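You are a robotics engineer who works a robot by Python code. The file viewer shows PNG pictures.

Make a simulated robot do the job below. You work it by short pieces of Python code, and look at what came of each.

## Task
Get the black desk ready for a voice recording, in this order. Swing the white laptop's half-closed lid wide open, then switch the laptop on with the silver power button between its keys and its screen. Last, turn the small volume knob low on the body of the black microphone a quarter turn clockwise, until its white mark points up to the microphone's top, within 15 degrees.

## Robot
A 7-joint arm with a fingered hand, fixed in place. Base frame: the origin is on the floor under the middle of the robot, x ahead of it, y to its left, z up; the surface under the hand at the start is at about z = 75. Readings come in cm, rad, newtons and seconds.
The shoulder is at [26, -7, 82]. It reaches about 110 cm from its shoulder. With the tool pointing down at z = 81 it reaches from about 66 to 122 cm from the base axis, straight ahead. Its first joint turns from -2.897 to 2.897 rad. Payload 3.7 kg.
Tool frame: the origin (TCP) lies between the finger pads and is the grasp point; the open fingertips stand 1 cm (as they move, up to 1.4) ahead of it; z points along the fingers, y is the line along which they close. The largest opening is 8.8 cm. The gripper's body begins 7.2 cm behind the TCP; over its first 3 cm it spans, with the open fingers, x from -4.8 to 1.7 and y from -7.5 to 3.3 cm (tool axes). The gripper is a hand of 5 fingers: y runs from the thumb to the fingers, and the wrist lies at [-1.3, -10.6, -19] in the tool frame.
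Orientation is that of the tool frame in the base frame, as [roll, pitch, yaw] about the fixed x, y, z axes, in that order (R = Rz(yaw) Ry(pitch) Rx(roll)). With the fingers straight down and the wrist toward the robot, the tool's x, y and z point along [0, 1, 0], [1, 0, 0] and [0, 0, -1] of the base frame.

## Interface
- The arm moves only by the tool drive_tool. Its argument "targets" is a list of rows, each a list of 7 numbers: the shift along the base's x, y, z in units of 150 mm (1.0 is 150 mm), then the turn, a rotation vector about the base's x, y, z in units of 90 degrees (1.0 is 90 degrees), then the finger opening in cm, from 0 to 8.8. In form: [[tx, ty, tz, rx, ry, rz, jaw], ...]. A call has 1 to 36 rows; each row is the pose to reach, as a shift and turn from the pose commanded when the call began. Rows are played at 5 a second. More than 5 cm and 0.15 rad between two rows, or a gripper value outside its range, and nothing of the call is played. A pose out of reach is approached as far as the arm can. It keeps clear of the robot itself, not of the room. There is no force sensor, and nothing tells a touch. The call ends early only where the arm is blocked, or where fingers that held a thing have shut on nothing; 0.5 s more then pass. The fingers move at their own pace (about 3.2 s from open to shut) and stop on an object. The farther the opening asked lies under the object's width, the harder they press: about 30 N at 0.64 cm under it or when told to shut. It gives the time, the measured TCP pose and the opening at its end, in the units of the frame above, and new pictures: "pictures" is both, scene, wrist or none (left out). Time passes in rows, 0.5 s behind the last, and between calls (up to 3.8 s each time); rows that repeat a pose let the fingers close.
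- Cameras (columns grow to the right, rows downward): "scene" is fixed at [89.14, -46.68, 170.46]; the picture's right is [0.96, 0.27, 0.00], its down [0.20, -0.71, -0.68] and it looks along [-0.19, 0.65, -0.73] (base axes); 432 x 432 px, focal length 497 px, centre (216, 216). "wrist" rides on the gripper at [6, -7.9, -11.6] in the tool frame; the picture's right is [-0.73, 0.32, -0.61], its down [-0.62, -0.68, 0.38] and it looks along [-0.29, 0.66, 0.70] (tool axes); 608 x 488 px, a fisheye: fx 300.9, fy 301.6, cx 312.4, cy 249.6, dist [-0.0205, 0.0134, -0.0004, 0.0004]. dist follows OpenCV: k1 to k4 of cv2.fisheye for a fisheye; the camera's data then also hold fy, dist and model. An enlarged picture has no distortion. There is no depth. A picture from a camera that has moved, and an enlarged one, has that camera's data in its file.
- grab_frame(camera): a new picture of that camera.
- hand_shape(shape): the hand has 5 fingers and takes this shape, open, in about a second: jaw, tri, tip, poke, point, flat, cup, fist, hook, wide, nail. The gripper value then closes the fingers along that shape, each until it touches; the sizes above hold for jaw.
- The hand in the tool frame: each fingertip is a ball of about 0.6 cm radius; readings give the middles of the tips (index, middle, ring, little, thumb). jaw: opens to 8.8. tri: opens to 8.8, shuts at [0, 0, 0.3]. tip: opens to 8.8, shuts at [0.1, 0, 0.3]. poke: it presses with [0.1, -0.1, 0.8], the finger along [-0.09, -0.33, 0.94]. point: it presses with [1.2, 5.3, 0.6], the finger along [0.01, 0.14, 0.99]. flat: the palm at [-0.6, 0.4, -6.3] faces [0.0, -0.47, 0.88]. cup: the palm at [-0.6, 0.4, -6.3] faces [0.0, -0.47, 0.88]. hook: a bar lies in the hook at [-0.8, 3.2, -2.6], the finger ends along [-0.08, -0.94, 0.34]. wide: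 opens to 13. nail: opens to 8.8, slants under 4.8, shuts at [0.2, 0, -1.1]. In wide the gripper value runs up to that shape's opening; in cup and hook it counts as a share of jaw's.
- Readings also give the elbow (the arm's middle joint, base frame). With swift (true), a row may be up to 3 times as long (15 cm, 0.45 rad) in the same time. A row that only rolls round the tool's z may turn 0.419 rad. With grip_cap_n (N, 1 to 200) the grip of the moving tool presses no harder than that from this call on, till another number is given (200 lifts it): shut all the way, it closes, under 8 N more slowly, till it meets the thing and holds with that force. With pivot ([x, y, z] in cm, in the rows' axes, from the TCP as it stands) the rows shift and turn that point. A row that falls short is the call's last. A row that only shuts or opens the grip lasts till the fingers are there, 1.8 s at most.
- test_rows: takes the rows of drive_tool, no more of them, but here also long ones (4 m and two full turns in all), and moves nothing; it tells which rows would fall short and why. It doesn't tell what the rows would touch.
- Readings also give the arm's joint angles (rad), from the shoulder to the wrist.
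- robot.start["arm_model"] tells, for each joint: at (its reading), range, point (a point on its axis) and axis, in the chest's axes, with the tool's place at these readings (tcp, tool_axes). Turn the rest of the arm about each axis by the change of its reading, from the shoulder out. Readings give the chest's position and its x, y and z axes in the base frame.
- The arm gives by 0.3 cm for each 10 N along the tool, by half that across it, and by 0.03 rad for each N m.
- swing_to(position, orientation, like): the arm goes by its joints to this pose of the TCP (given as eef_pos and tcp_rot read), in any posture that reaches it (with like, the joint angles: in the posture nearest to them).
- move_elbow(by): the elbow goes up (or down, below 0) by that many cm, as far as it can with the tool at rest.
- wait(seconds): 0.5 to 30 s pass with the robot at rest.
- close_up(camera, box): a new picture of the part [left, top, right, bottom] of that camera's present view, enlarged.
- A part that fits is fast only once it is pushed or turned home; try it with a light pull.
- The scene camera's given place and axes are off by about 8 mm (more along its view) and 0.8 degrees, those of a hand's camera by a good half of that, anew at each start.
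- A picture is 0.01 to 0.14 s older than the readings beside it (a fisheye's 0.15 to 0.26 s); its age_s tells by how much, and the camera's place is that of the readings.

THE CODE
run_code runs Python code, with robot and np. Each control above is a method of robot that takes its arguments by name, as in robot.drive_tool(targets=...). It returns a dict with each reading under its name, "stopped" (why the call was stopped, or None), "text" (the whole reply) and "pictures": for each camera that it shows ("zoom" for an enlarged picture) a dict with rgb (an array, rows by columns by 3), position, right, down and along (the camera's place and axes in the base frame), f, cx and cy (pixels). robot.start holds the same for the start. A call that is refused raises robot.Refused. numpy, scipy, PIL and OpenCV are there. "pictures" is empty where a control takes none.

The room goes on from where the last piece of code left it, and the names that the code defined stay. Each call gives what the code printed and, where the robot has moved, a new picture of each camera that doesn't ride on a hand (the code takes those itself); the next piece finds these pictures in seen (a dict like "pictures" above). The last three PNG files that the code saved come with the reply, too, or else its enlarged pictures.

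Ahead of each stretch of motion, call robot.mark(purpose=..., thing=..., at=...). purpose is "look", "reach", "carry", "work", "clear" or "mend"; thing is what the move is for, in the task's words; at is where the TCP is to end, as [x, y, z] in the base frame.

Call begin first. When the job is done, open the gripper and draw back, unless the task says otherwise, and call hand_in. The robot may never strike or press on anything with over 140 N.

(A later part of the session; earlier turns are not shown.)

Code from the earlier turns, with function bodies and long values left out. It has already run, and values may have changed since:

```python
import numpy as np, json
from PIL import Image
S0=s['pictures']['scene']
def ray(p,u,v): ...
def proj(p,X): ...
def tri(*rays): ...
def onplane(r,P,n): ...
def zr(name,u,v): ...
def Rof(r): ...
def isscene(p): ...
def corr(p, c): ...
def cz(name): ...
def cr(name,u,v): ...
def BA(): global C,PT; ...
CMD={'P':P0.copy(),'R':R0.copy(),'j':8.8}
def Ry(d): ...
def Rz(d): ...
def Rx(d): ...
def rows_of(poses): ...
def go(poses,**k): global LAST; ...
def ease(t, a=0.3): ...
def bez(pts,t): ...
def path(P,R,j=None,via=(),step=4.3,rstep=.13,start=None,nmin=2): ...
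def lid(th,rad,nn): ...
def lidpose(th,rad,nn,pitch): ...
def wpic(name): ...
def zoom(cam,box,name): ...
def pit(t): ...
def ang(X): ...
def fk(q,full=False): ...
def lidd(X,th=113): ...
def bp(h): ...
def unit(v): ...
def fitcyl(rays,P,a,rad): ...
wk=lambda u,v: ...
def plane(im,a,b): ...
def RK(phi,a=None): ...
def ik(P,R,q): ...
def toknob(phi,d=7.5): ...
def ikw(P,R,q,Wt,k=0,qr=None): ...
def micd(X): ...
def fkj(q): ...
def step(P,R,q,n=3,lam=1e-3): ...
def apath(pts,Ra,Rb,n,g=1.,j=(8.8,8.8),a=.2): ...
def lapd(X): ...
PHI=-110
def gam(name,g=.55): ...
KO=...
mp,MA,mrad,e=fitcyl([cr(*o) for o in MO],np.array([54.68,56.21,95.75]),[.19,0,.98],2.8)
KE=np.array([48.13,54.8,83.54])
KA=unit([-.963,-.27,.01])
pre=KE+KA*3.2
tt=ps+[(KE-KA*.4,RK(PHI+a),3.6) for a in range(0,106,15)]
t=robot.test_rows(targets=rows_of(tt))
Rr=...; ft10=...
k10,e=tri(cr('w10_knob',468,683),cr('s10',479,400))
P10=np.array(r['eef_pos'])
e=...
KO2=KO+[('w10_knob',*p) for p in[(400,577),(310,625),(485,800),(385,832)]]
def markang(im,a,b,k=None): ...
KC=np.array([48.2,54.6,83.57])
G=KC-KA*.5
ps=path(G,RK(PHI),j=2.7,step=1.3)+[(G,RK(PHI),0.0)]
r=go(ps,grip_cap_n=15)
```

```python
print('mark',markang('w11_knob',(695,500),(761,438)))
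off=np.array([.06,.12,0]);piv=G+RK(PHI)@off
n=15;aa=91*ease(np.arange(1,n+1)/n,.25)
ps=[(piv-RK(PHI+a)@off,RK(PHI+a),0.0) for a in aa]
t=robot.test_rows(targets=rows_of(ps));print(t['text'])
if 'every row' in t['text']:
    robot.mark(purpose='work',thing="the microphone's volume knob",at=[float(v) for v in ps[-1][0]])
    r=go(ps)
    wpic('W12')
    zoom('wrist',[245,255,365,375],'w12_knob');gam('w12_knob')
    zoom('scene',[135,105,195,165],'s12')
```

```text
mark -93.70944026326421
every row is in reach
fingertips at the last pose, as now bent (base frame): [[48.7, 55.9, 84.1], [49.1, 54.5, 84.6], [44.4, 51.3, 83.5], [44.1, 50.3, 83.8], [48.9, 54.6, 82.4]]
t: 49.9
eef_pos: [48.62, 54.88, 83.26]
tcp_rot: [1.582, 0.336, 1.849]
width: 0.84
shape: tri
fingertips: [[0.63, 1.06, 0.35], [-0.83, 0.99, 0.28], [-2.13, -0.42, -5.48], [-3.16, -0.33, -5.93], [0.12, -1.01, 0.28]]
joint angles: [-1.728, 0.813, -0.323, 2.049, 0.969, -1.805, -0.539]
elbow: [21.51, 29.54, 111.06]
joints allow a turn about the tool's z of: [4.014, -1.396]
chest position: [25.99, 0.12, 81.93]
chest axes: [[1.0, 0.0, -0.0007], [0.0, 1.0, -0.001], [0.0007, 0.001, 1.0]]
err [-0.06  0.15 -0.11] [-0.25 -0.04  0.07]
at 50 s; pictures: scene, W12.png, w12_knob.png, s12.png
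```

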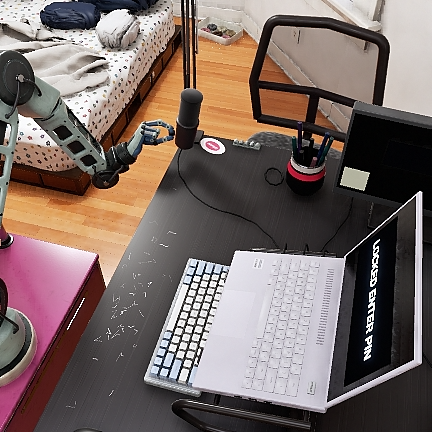

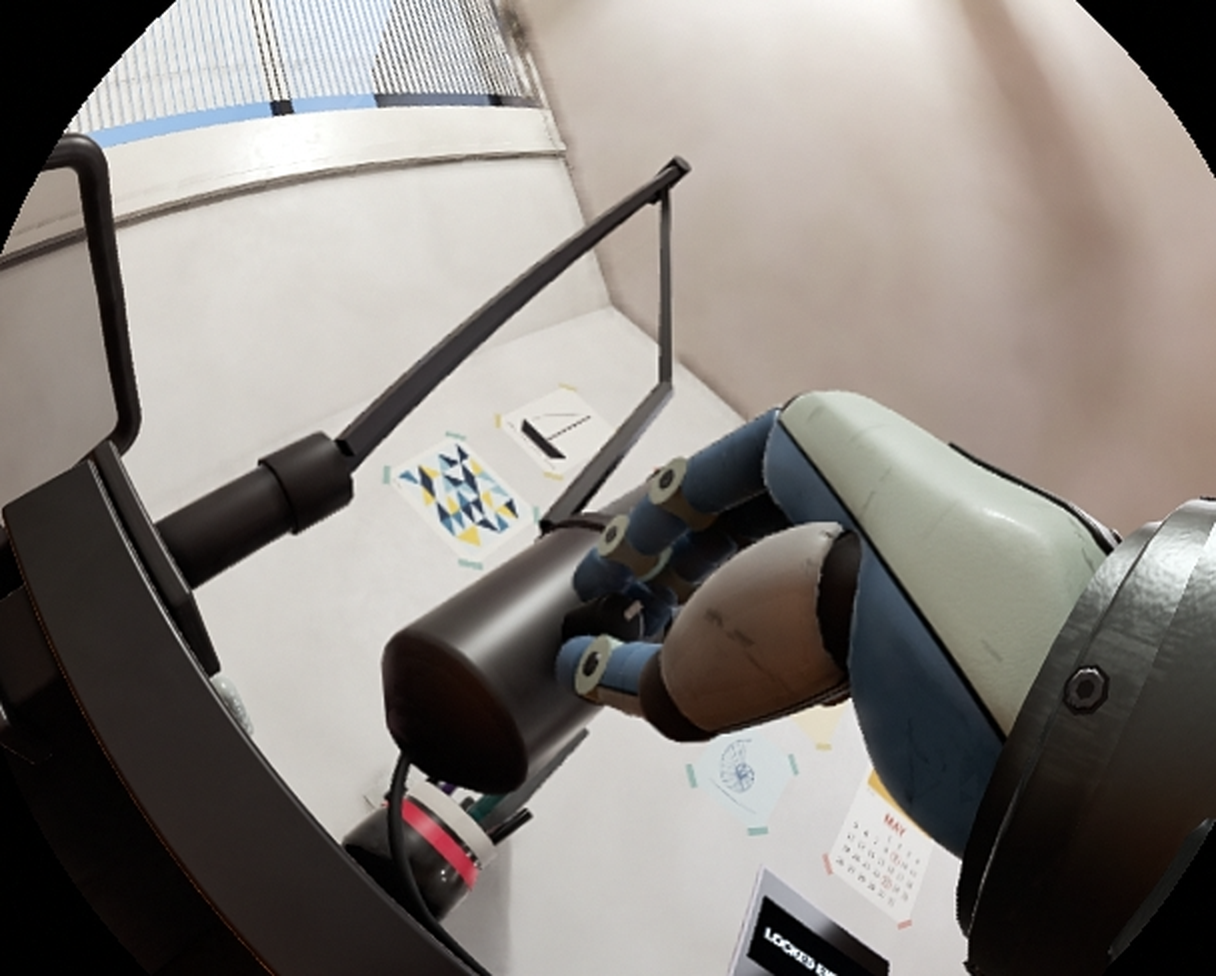

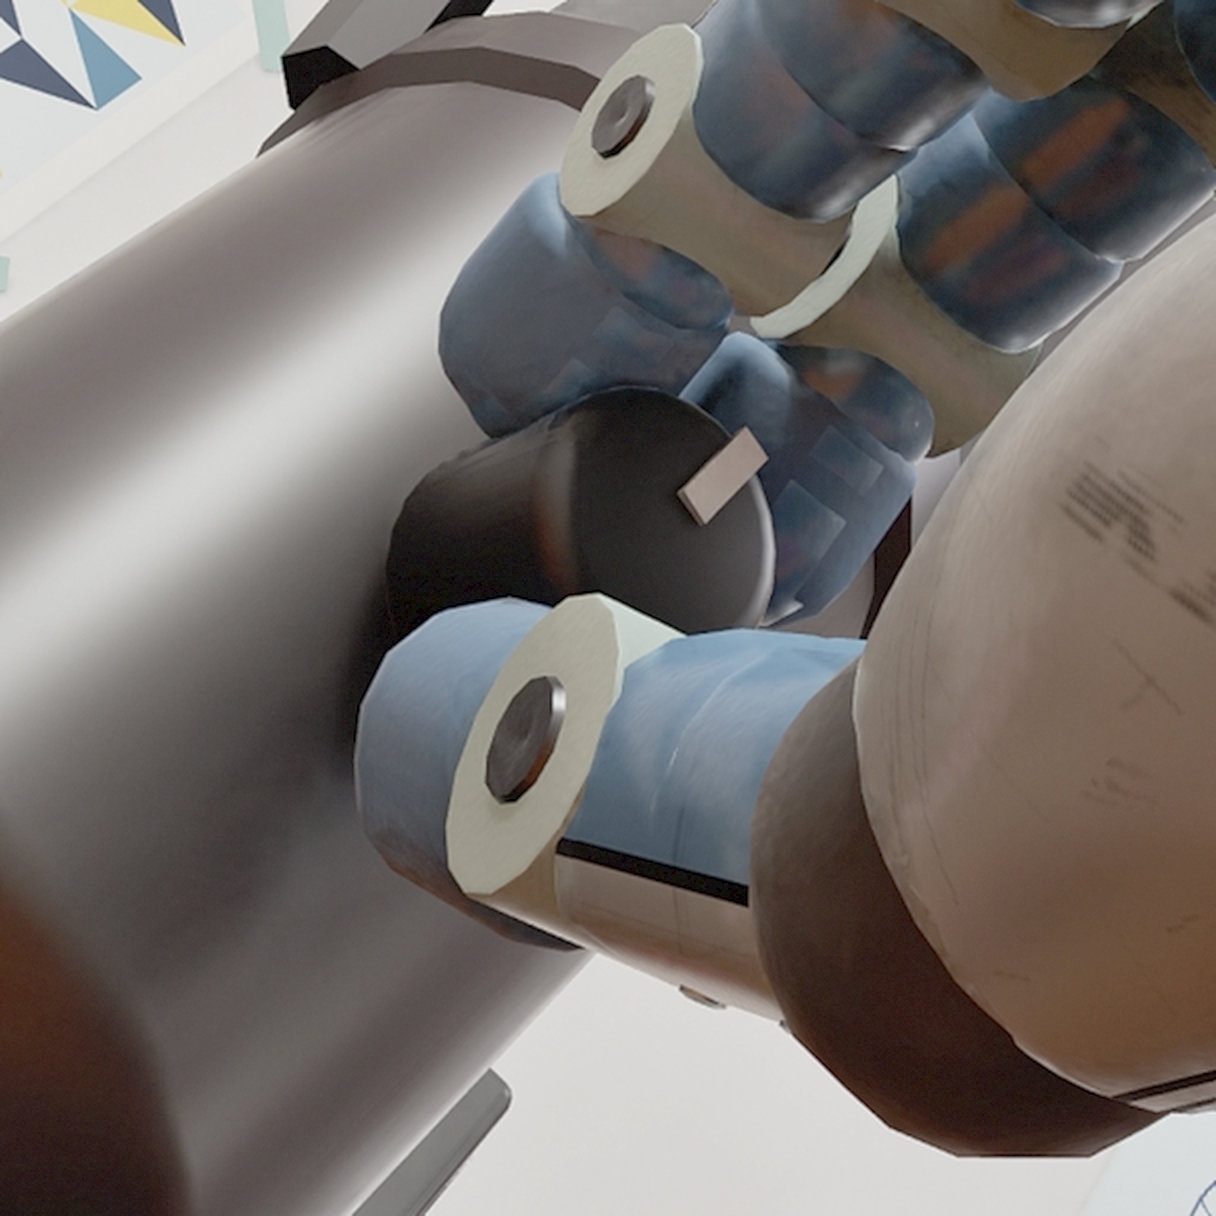

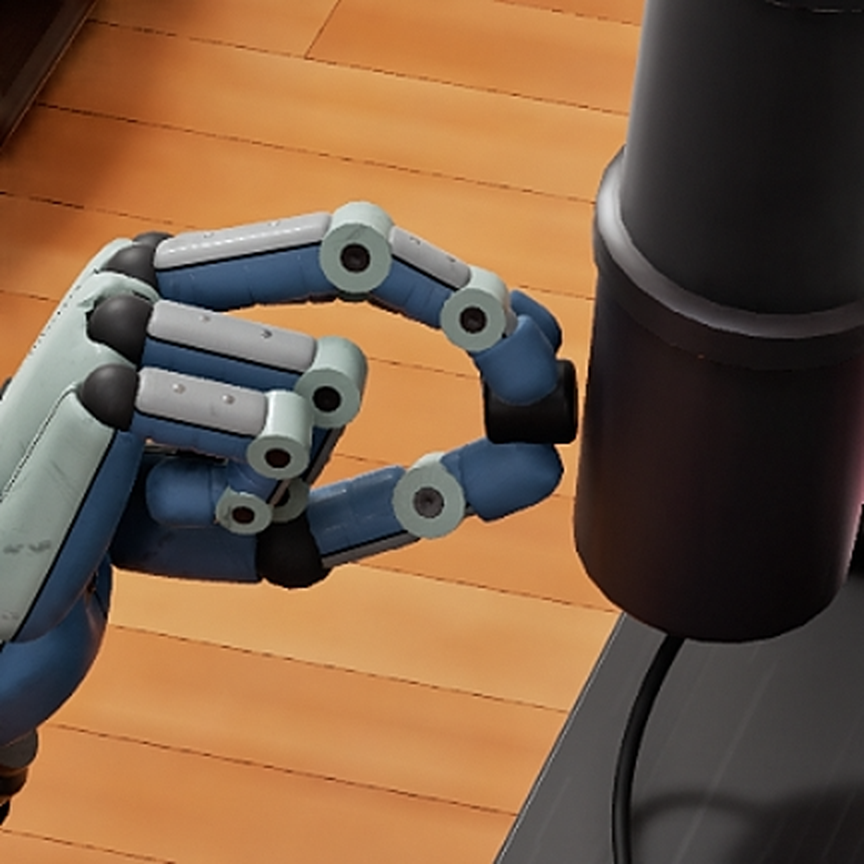

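```python
m=markang('w12_knob',(694,507),(757,443));print('mark',m)
Pc,Rc=CMD['P'].copy(),CMD['R'].copy()
end=Pc+KA*11+np.array([0,0,1.5])
ps=[(Pc,Rc,3.2)]+path(end,Rc,j=8.8,via=[Pc+KA*5],start=(Pc,Rc,3.2),step=1.7)
t=robot.test_rows(targets=rows_of(ps));print(t['text'])
if abs(m)<8 and 'every row' in t['text']:
    robot.mark(purpose='clear',thing="the microphone's volume knob",at=[float(v) for v in end])
    r=go(ps)
    wpic('W13')
    u,v=proj(cz('W13'),KE)
    zoom('wrist',[u-60,v-60,u+60,v+60],'w13_knob');gam('w13_knob')
    zoom('scene',[140,60,432,432],'s13')
```

```text
mark -4.37733120469564
every row is in reach
fingertips at the last pose, as now bent (base frame): [[38.1, 52.8, 85.8], [38.5, 51.4, 86.2], [33.4, 48.3, 85.3], [33.1, 47.2, 85.7], [38.3, 51.6, 84.0]]
t: 53.8
eef_pos: [38.15, 51.84, 85.06]
tcp_rot: [1.582, 0.335, 1.844]
width: 8.2
shape: tri
fingertips: [[0.79, 4.89, 0.26], [-0.74, 4.97, 0.37], [-2.11, -0.63, -4.61], [-3.13, -0.67, -5.17], [-0.03, -5.06, 0.09]]
joint angles: [-1.82, 0.73, -0.176, 2.142, 1.086, -1.941, -0.635]
elbow: [18.42, 25.97, 114.14]
joints allow a turn about the tool's z of: [0.175, 0.0]
chest position: [25.99, 0.11, 81.93]
chest axes: [[1.0, 0.0, -0.0006], [0.0, 1.0, -0.0009], [0.0006, 0.0009, 1.0]]
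err [0.06 0.08 0.08] [-0.2  -0.02 -0.22]
at 54 s; pictures: scene, W13.png, w13_knob.png, s13.png
```

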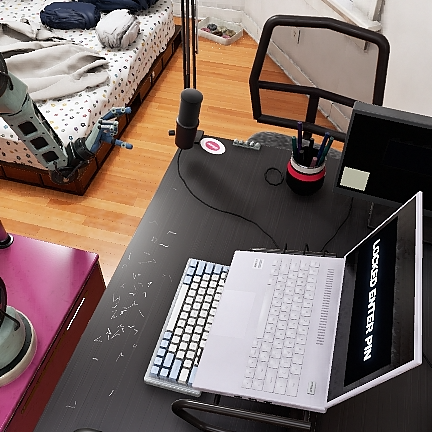

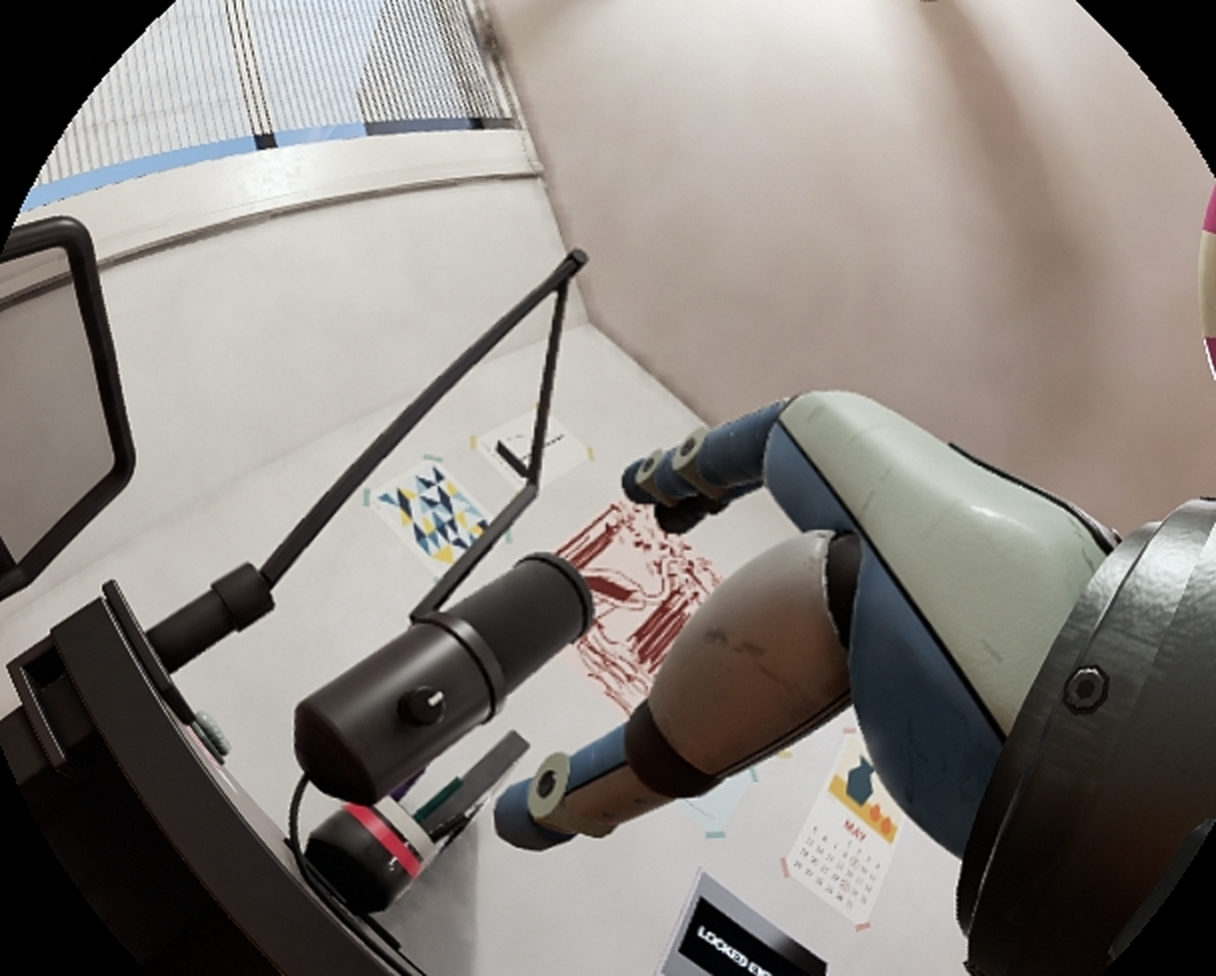

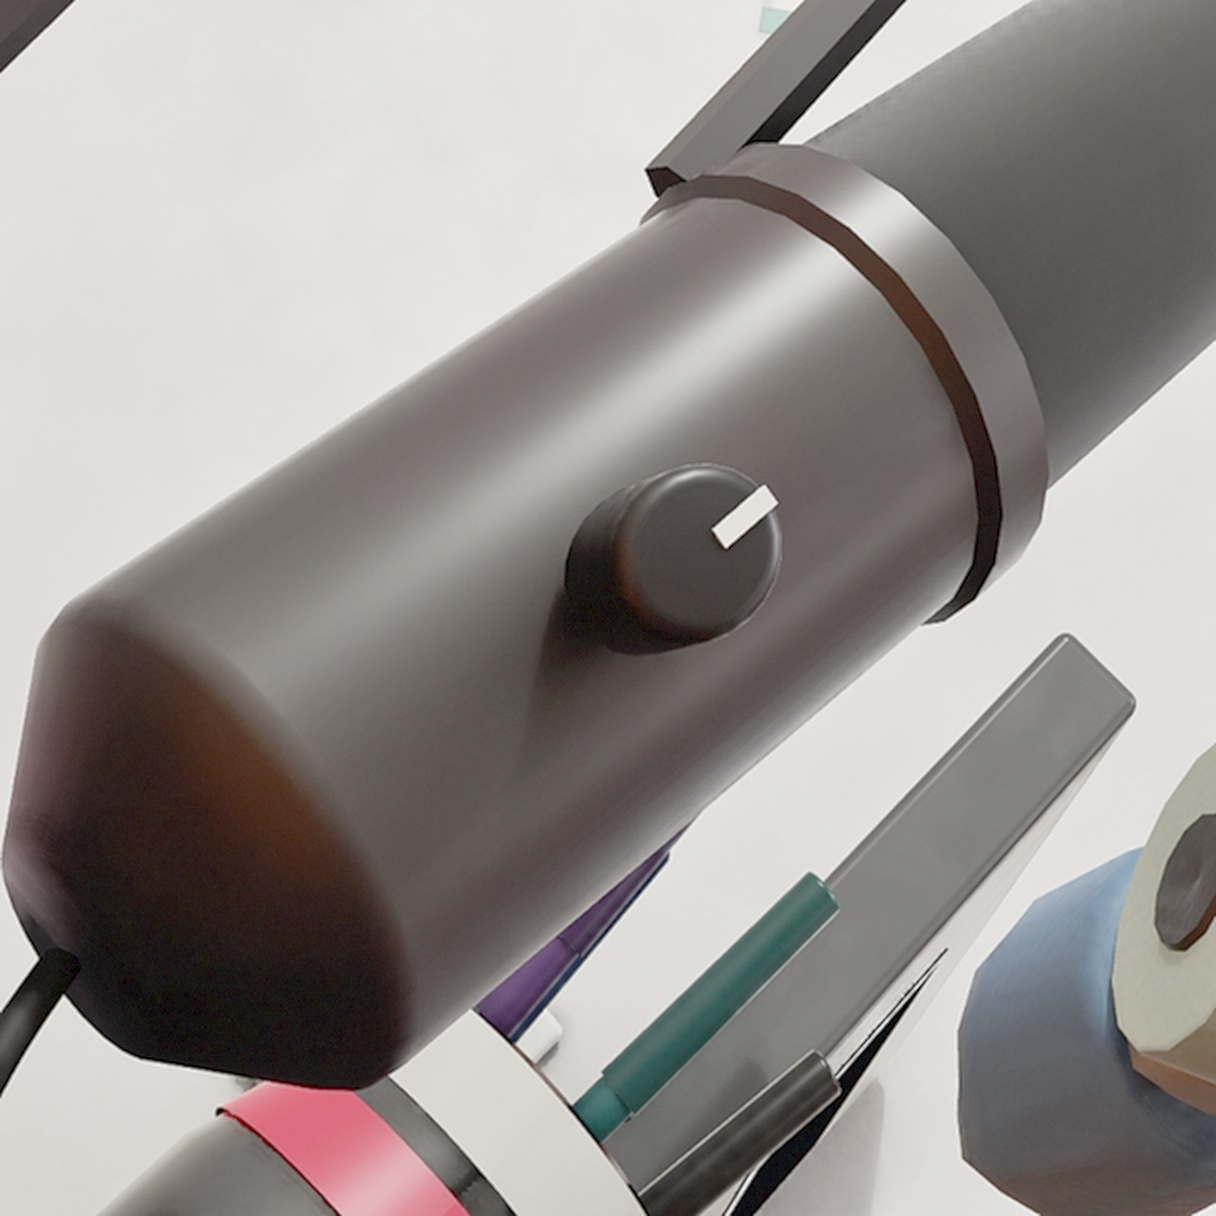

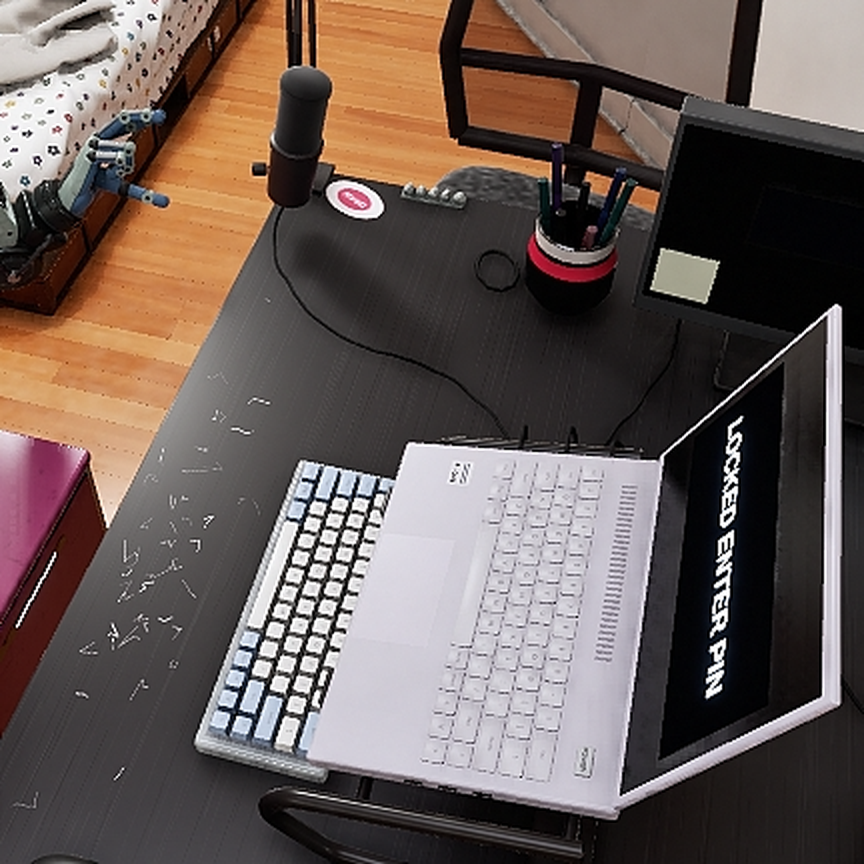

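```python
print('mark vs mic axis',markang('w13_knob',(720,539),(771,494)))
print('lid',[ang(onplane(cr('s13',*b),[0,y,0],np.array([0,1.,0]))) for b,y in zip([(837,306),(833,708)],(17.45,-12.8))])
r=robot.grab_frame(camera='scene')
Image.fromarray(np.hstack([S0['rgb'],r['pictures']['scene']['rgb']])).resize((1728,864),Image.LANCZOS).save('cmp.png')
```

```text
mark vs mic axis -5.704779324410105
lid [(np.float64(125.74208314860107), np.float64(21.250856932558012)), (np.float64(126.01426968715944), np.float64(20.908622215139506))]
at 54 s; pictures: cmp.png
```

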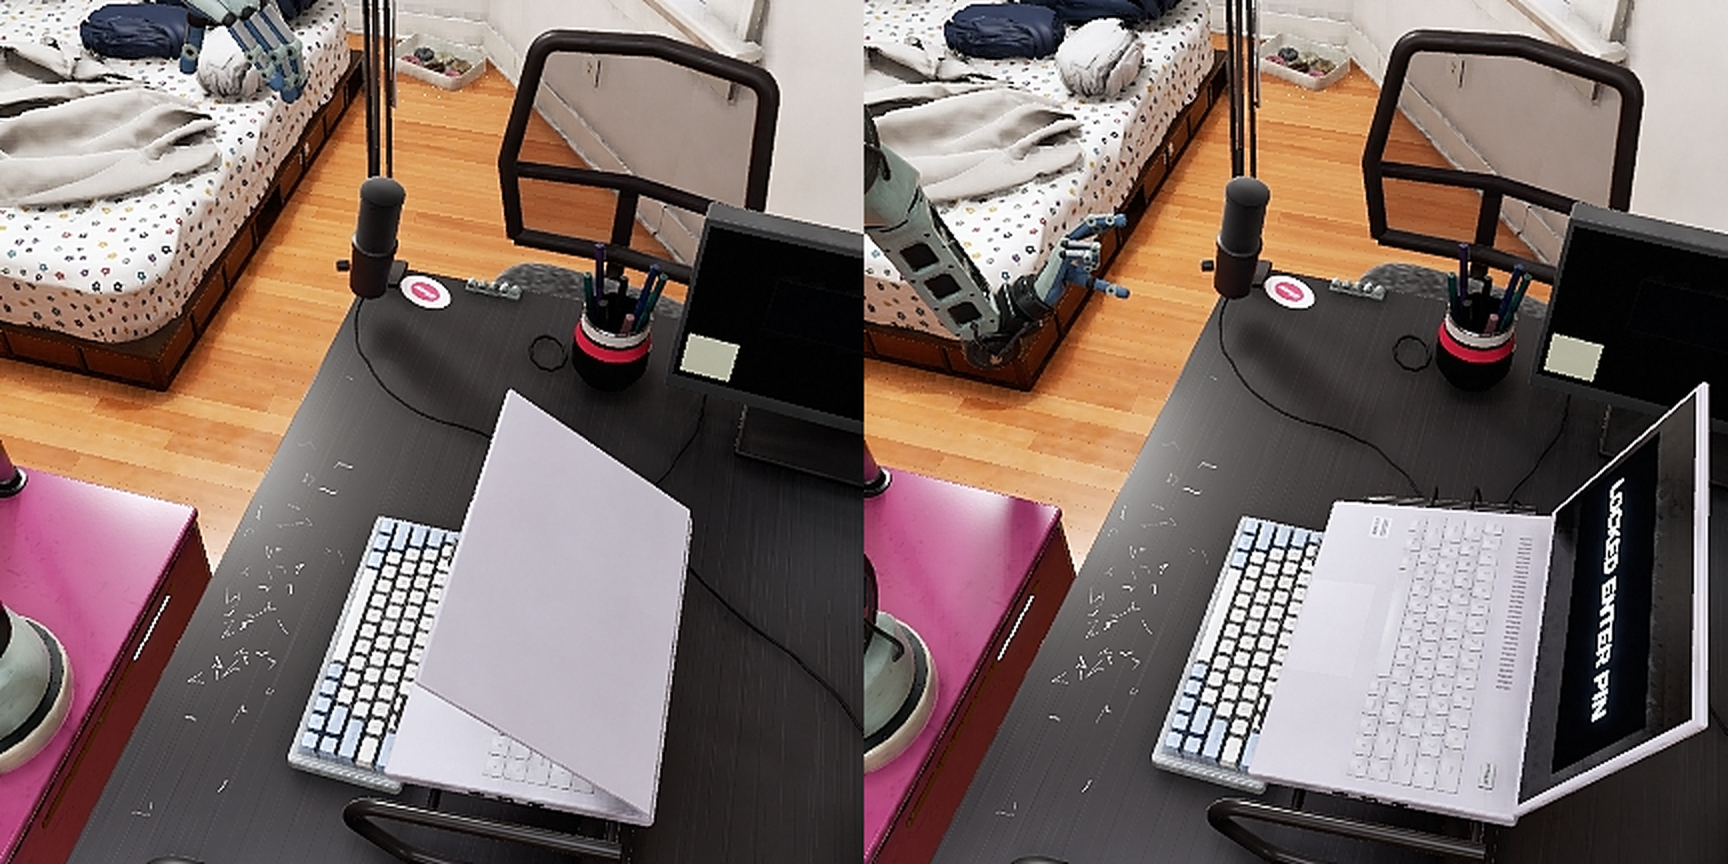

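Request:
hand_in()

```text
Handed in.
```

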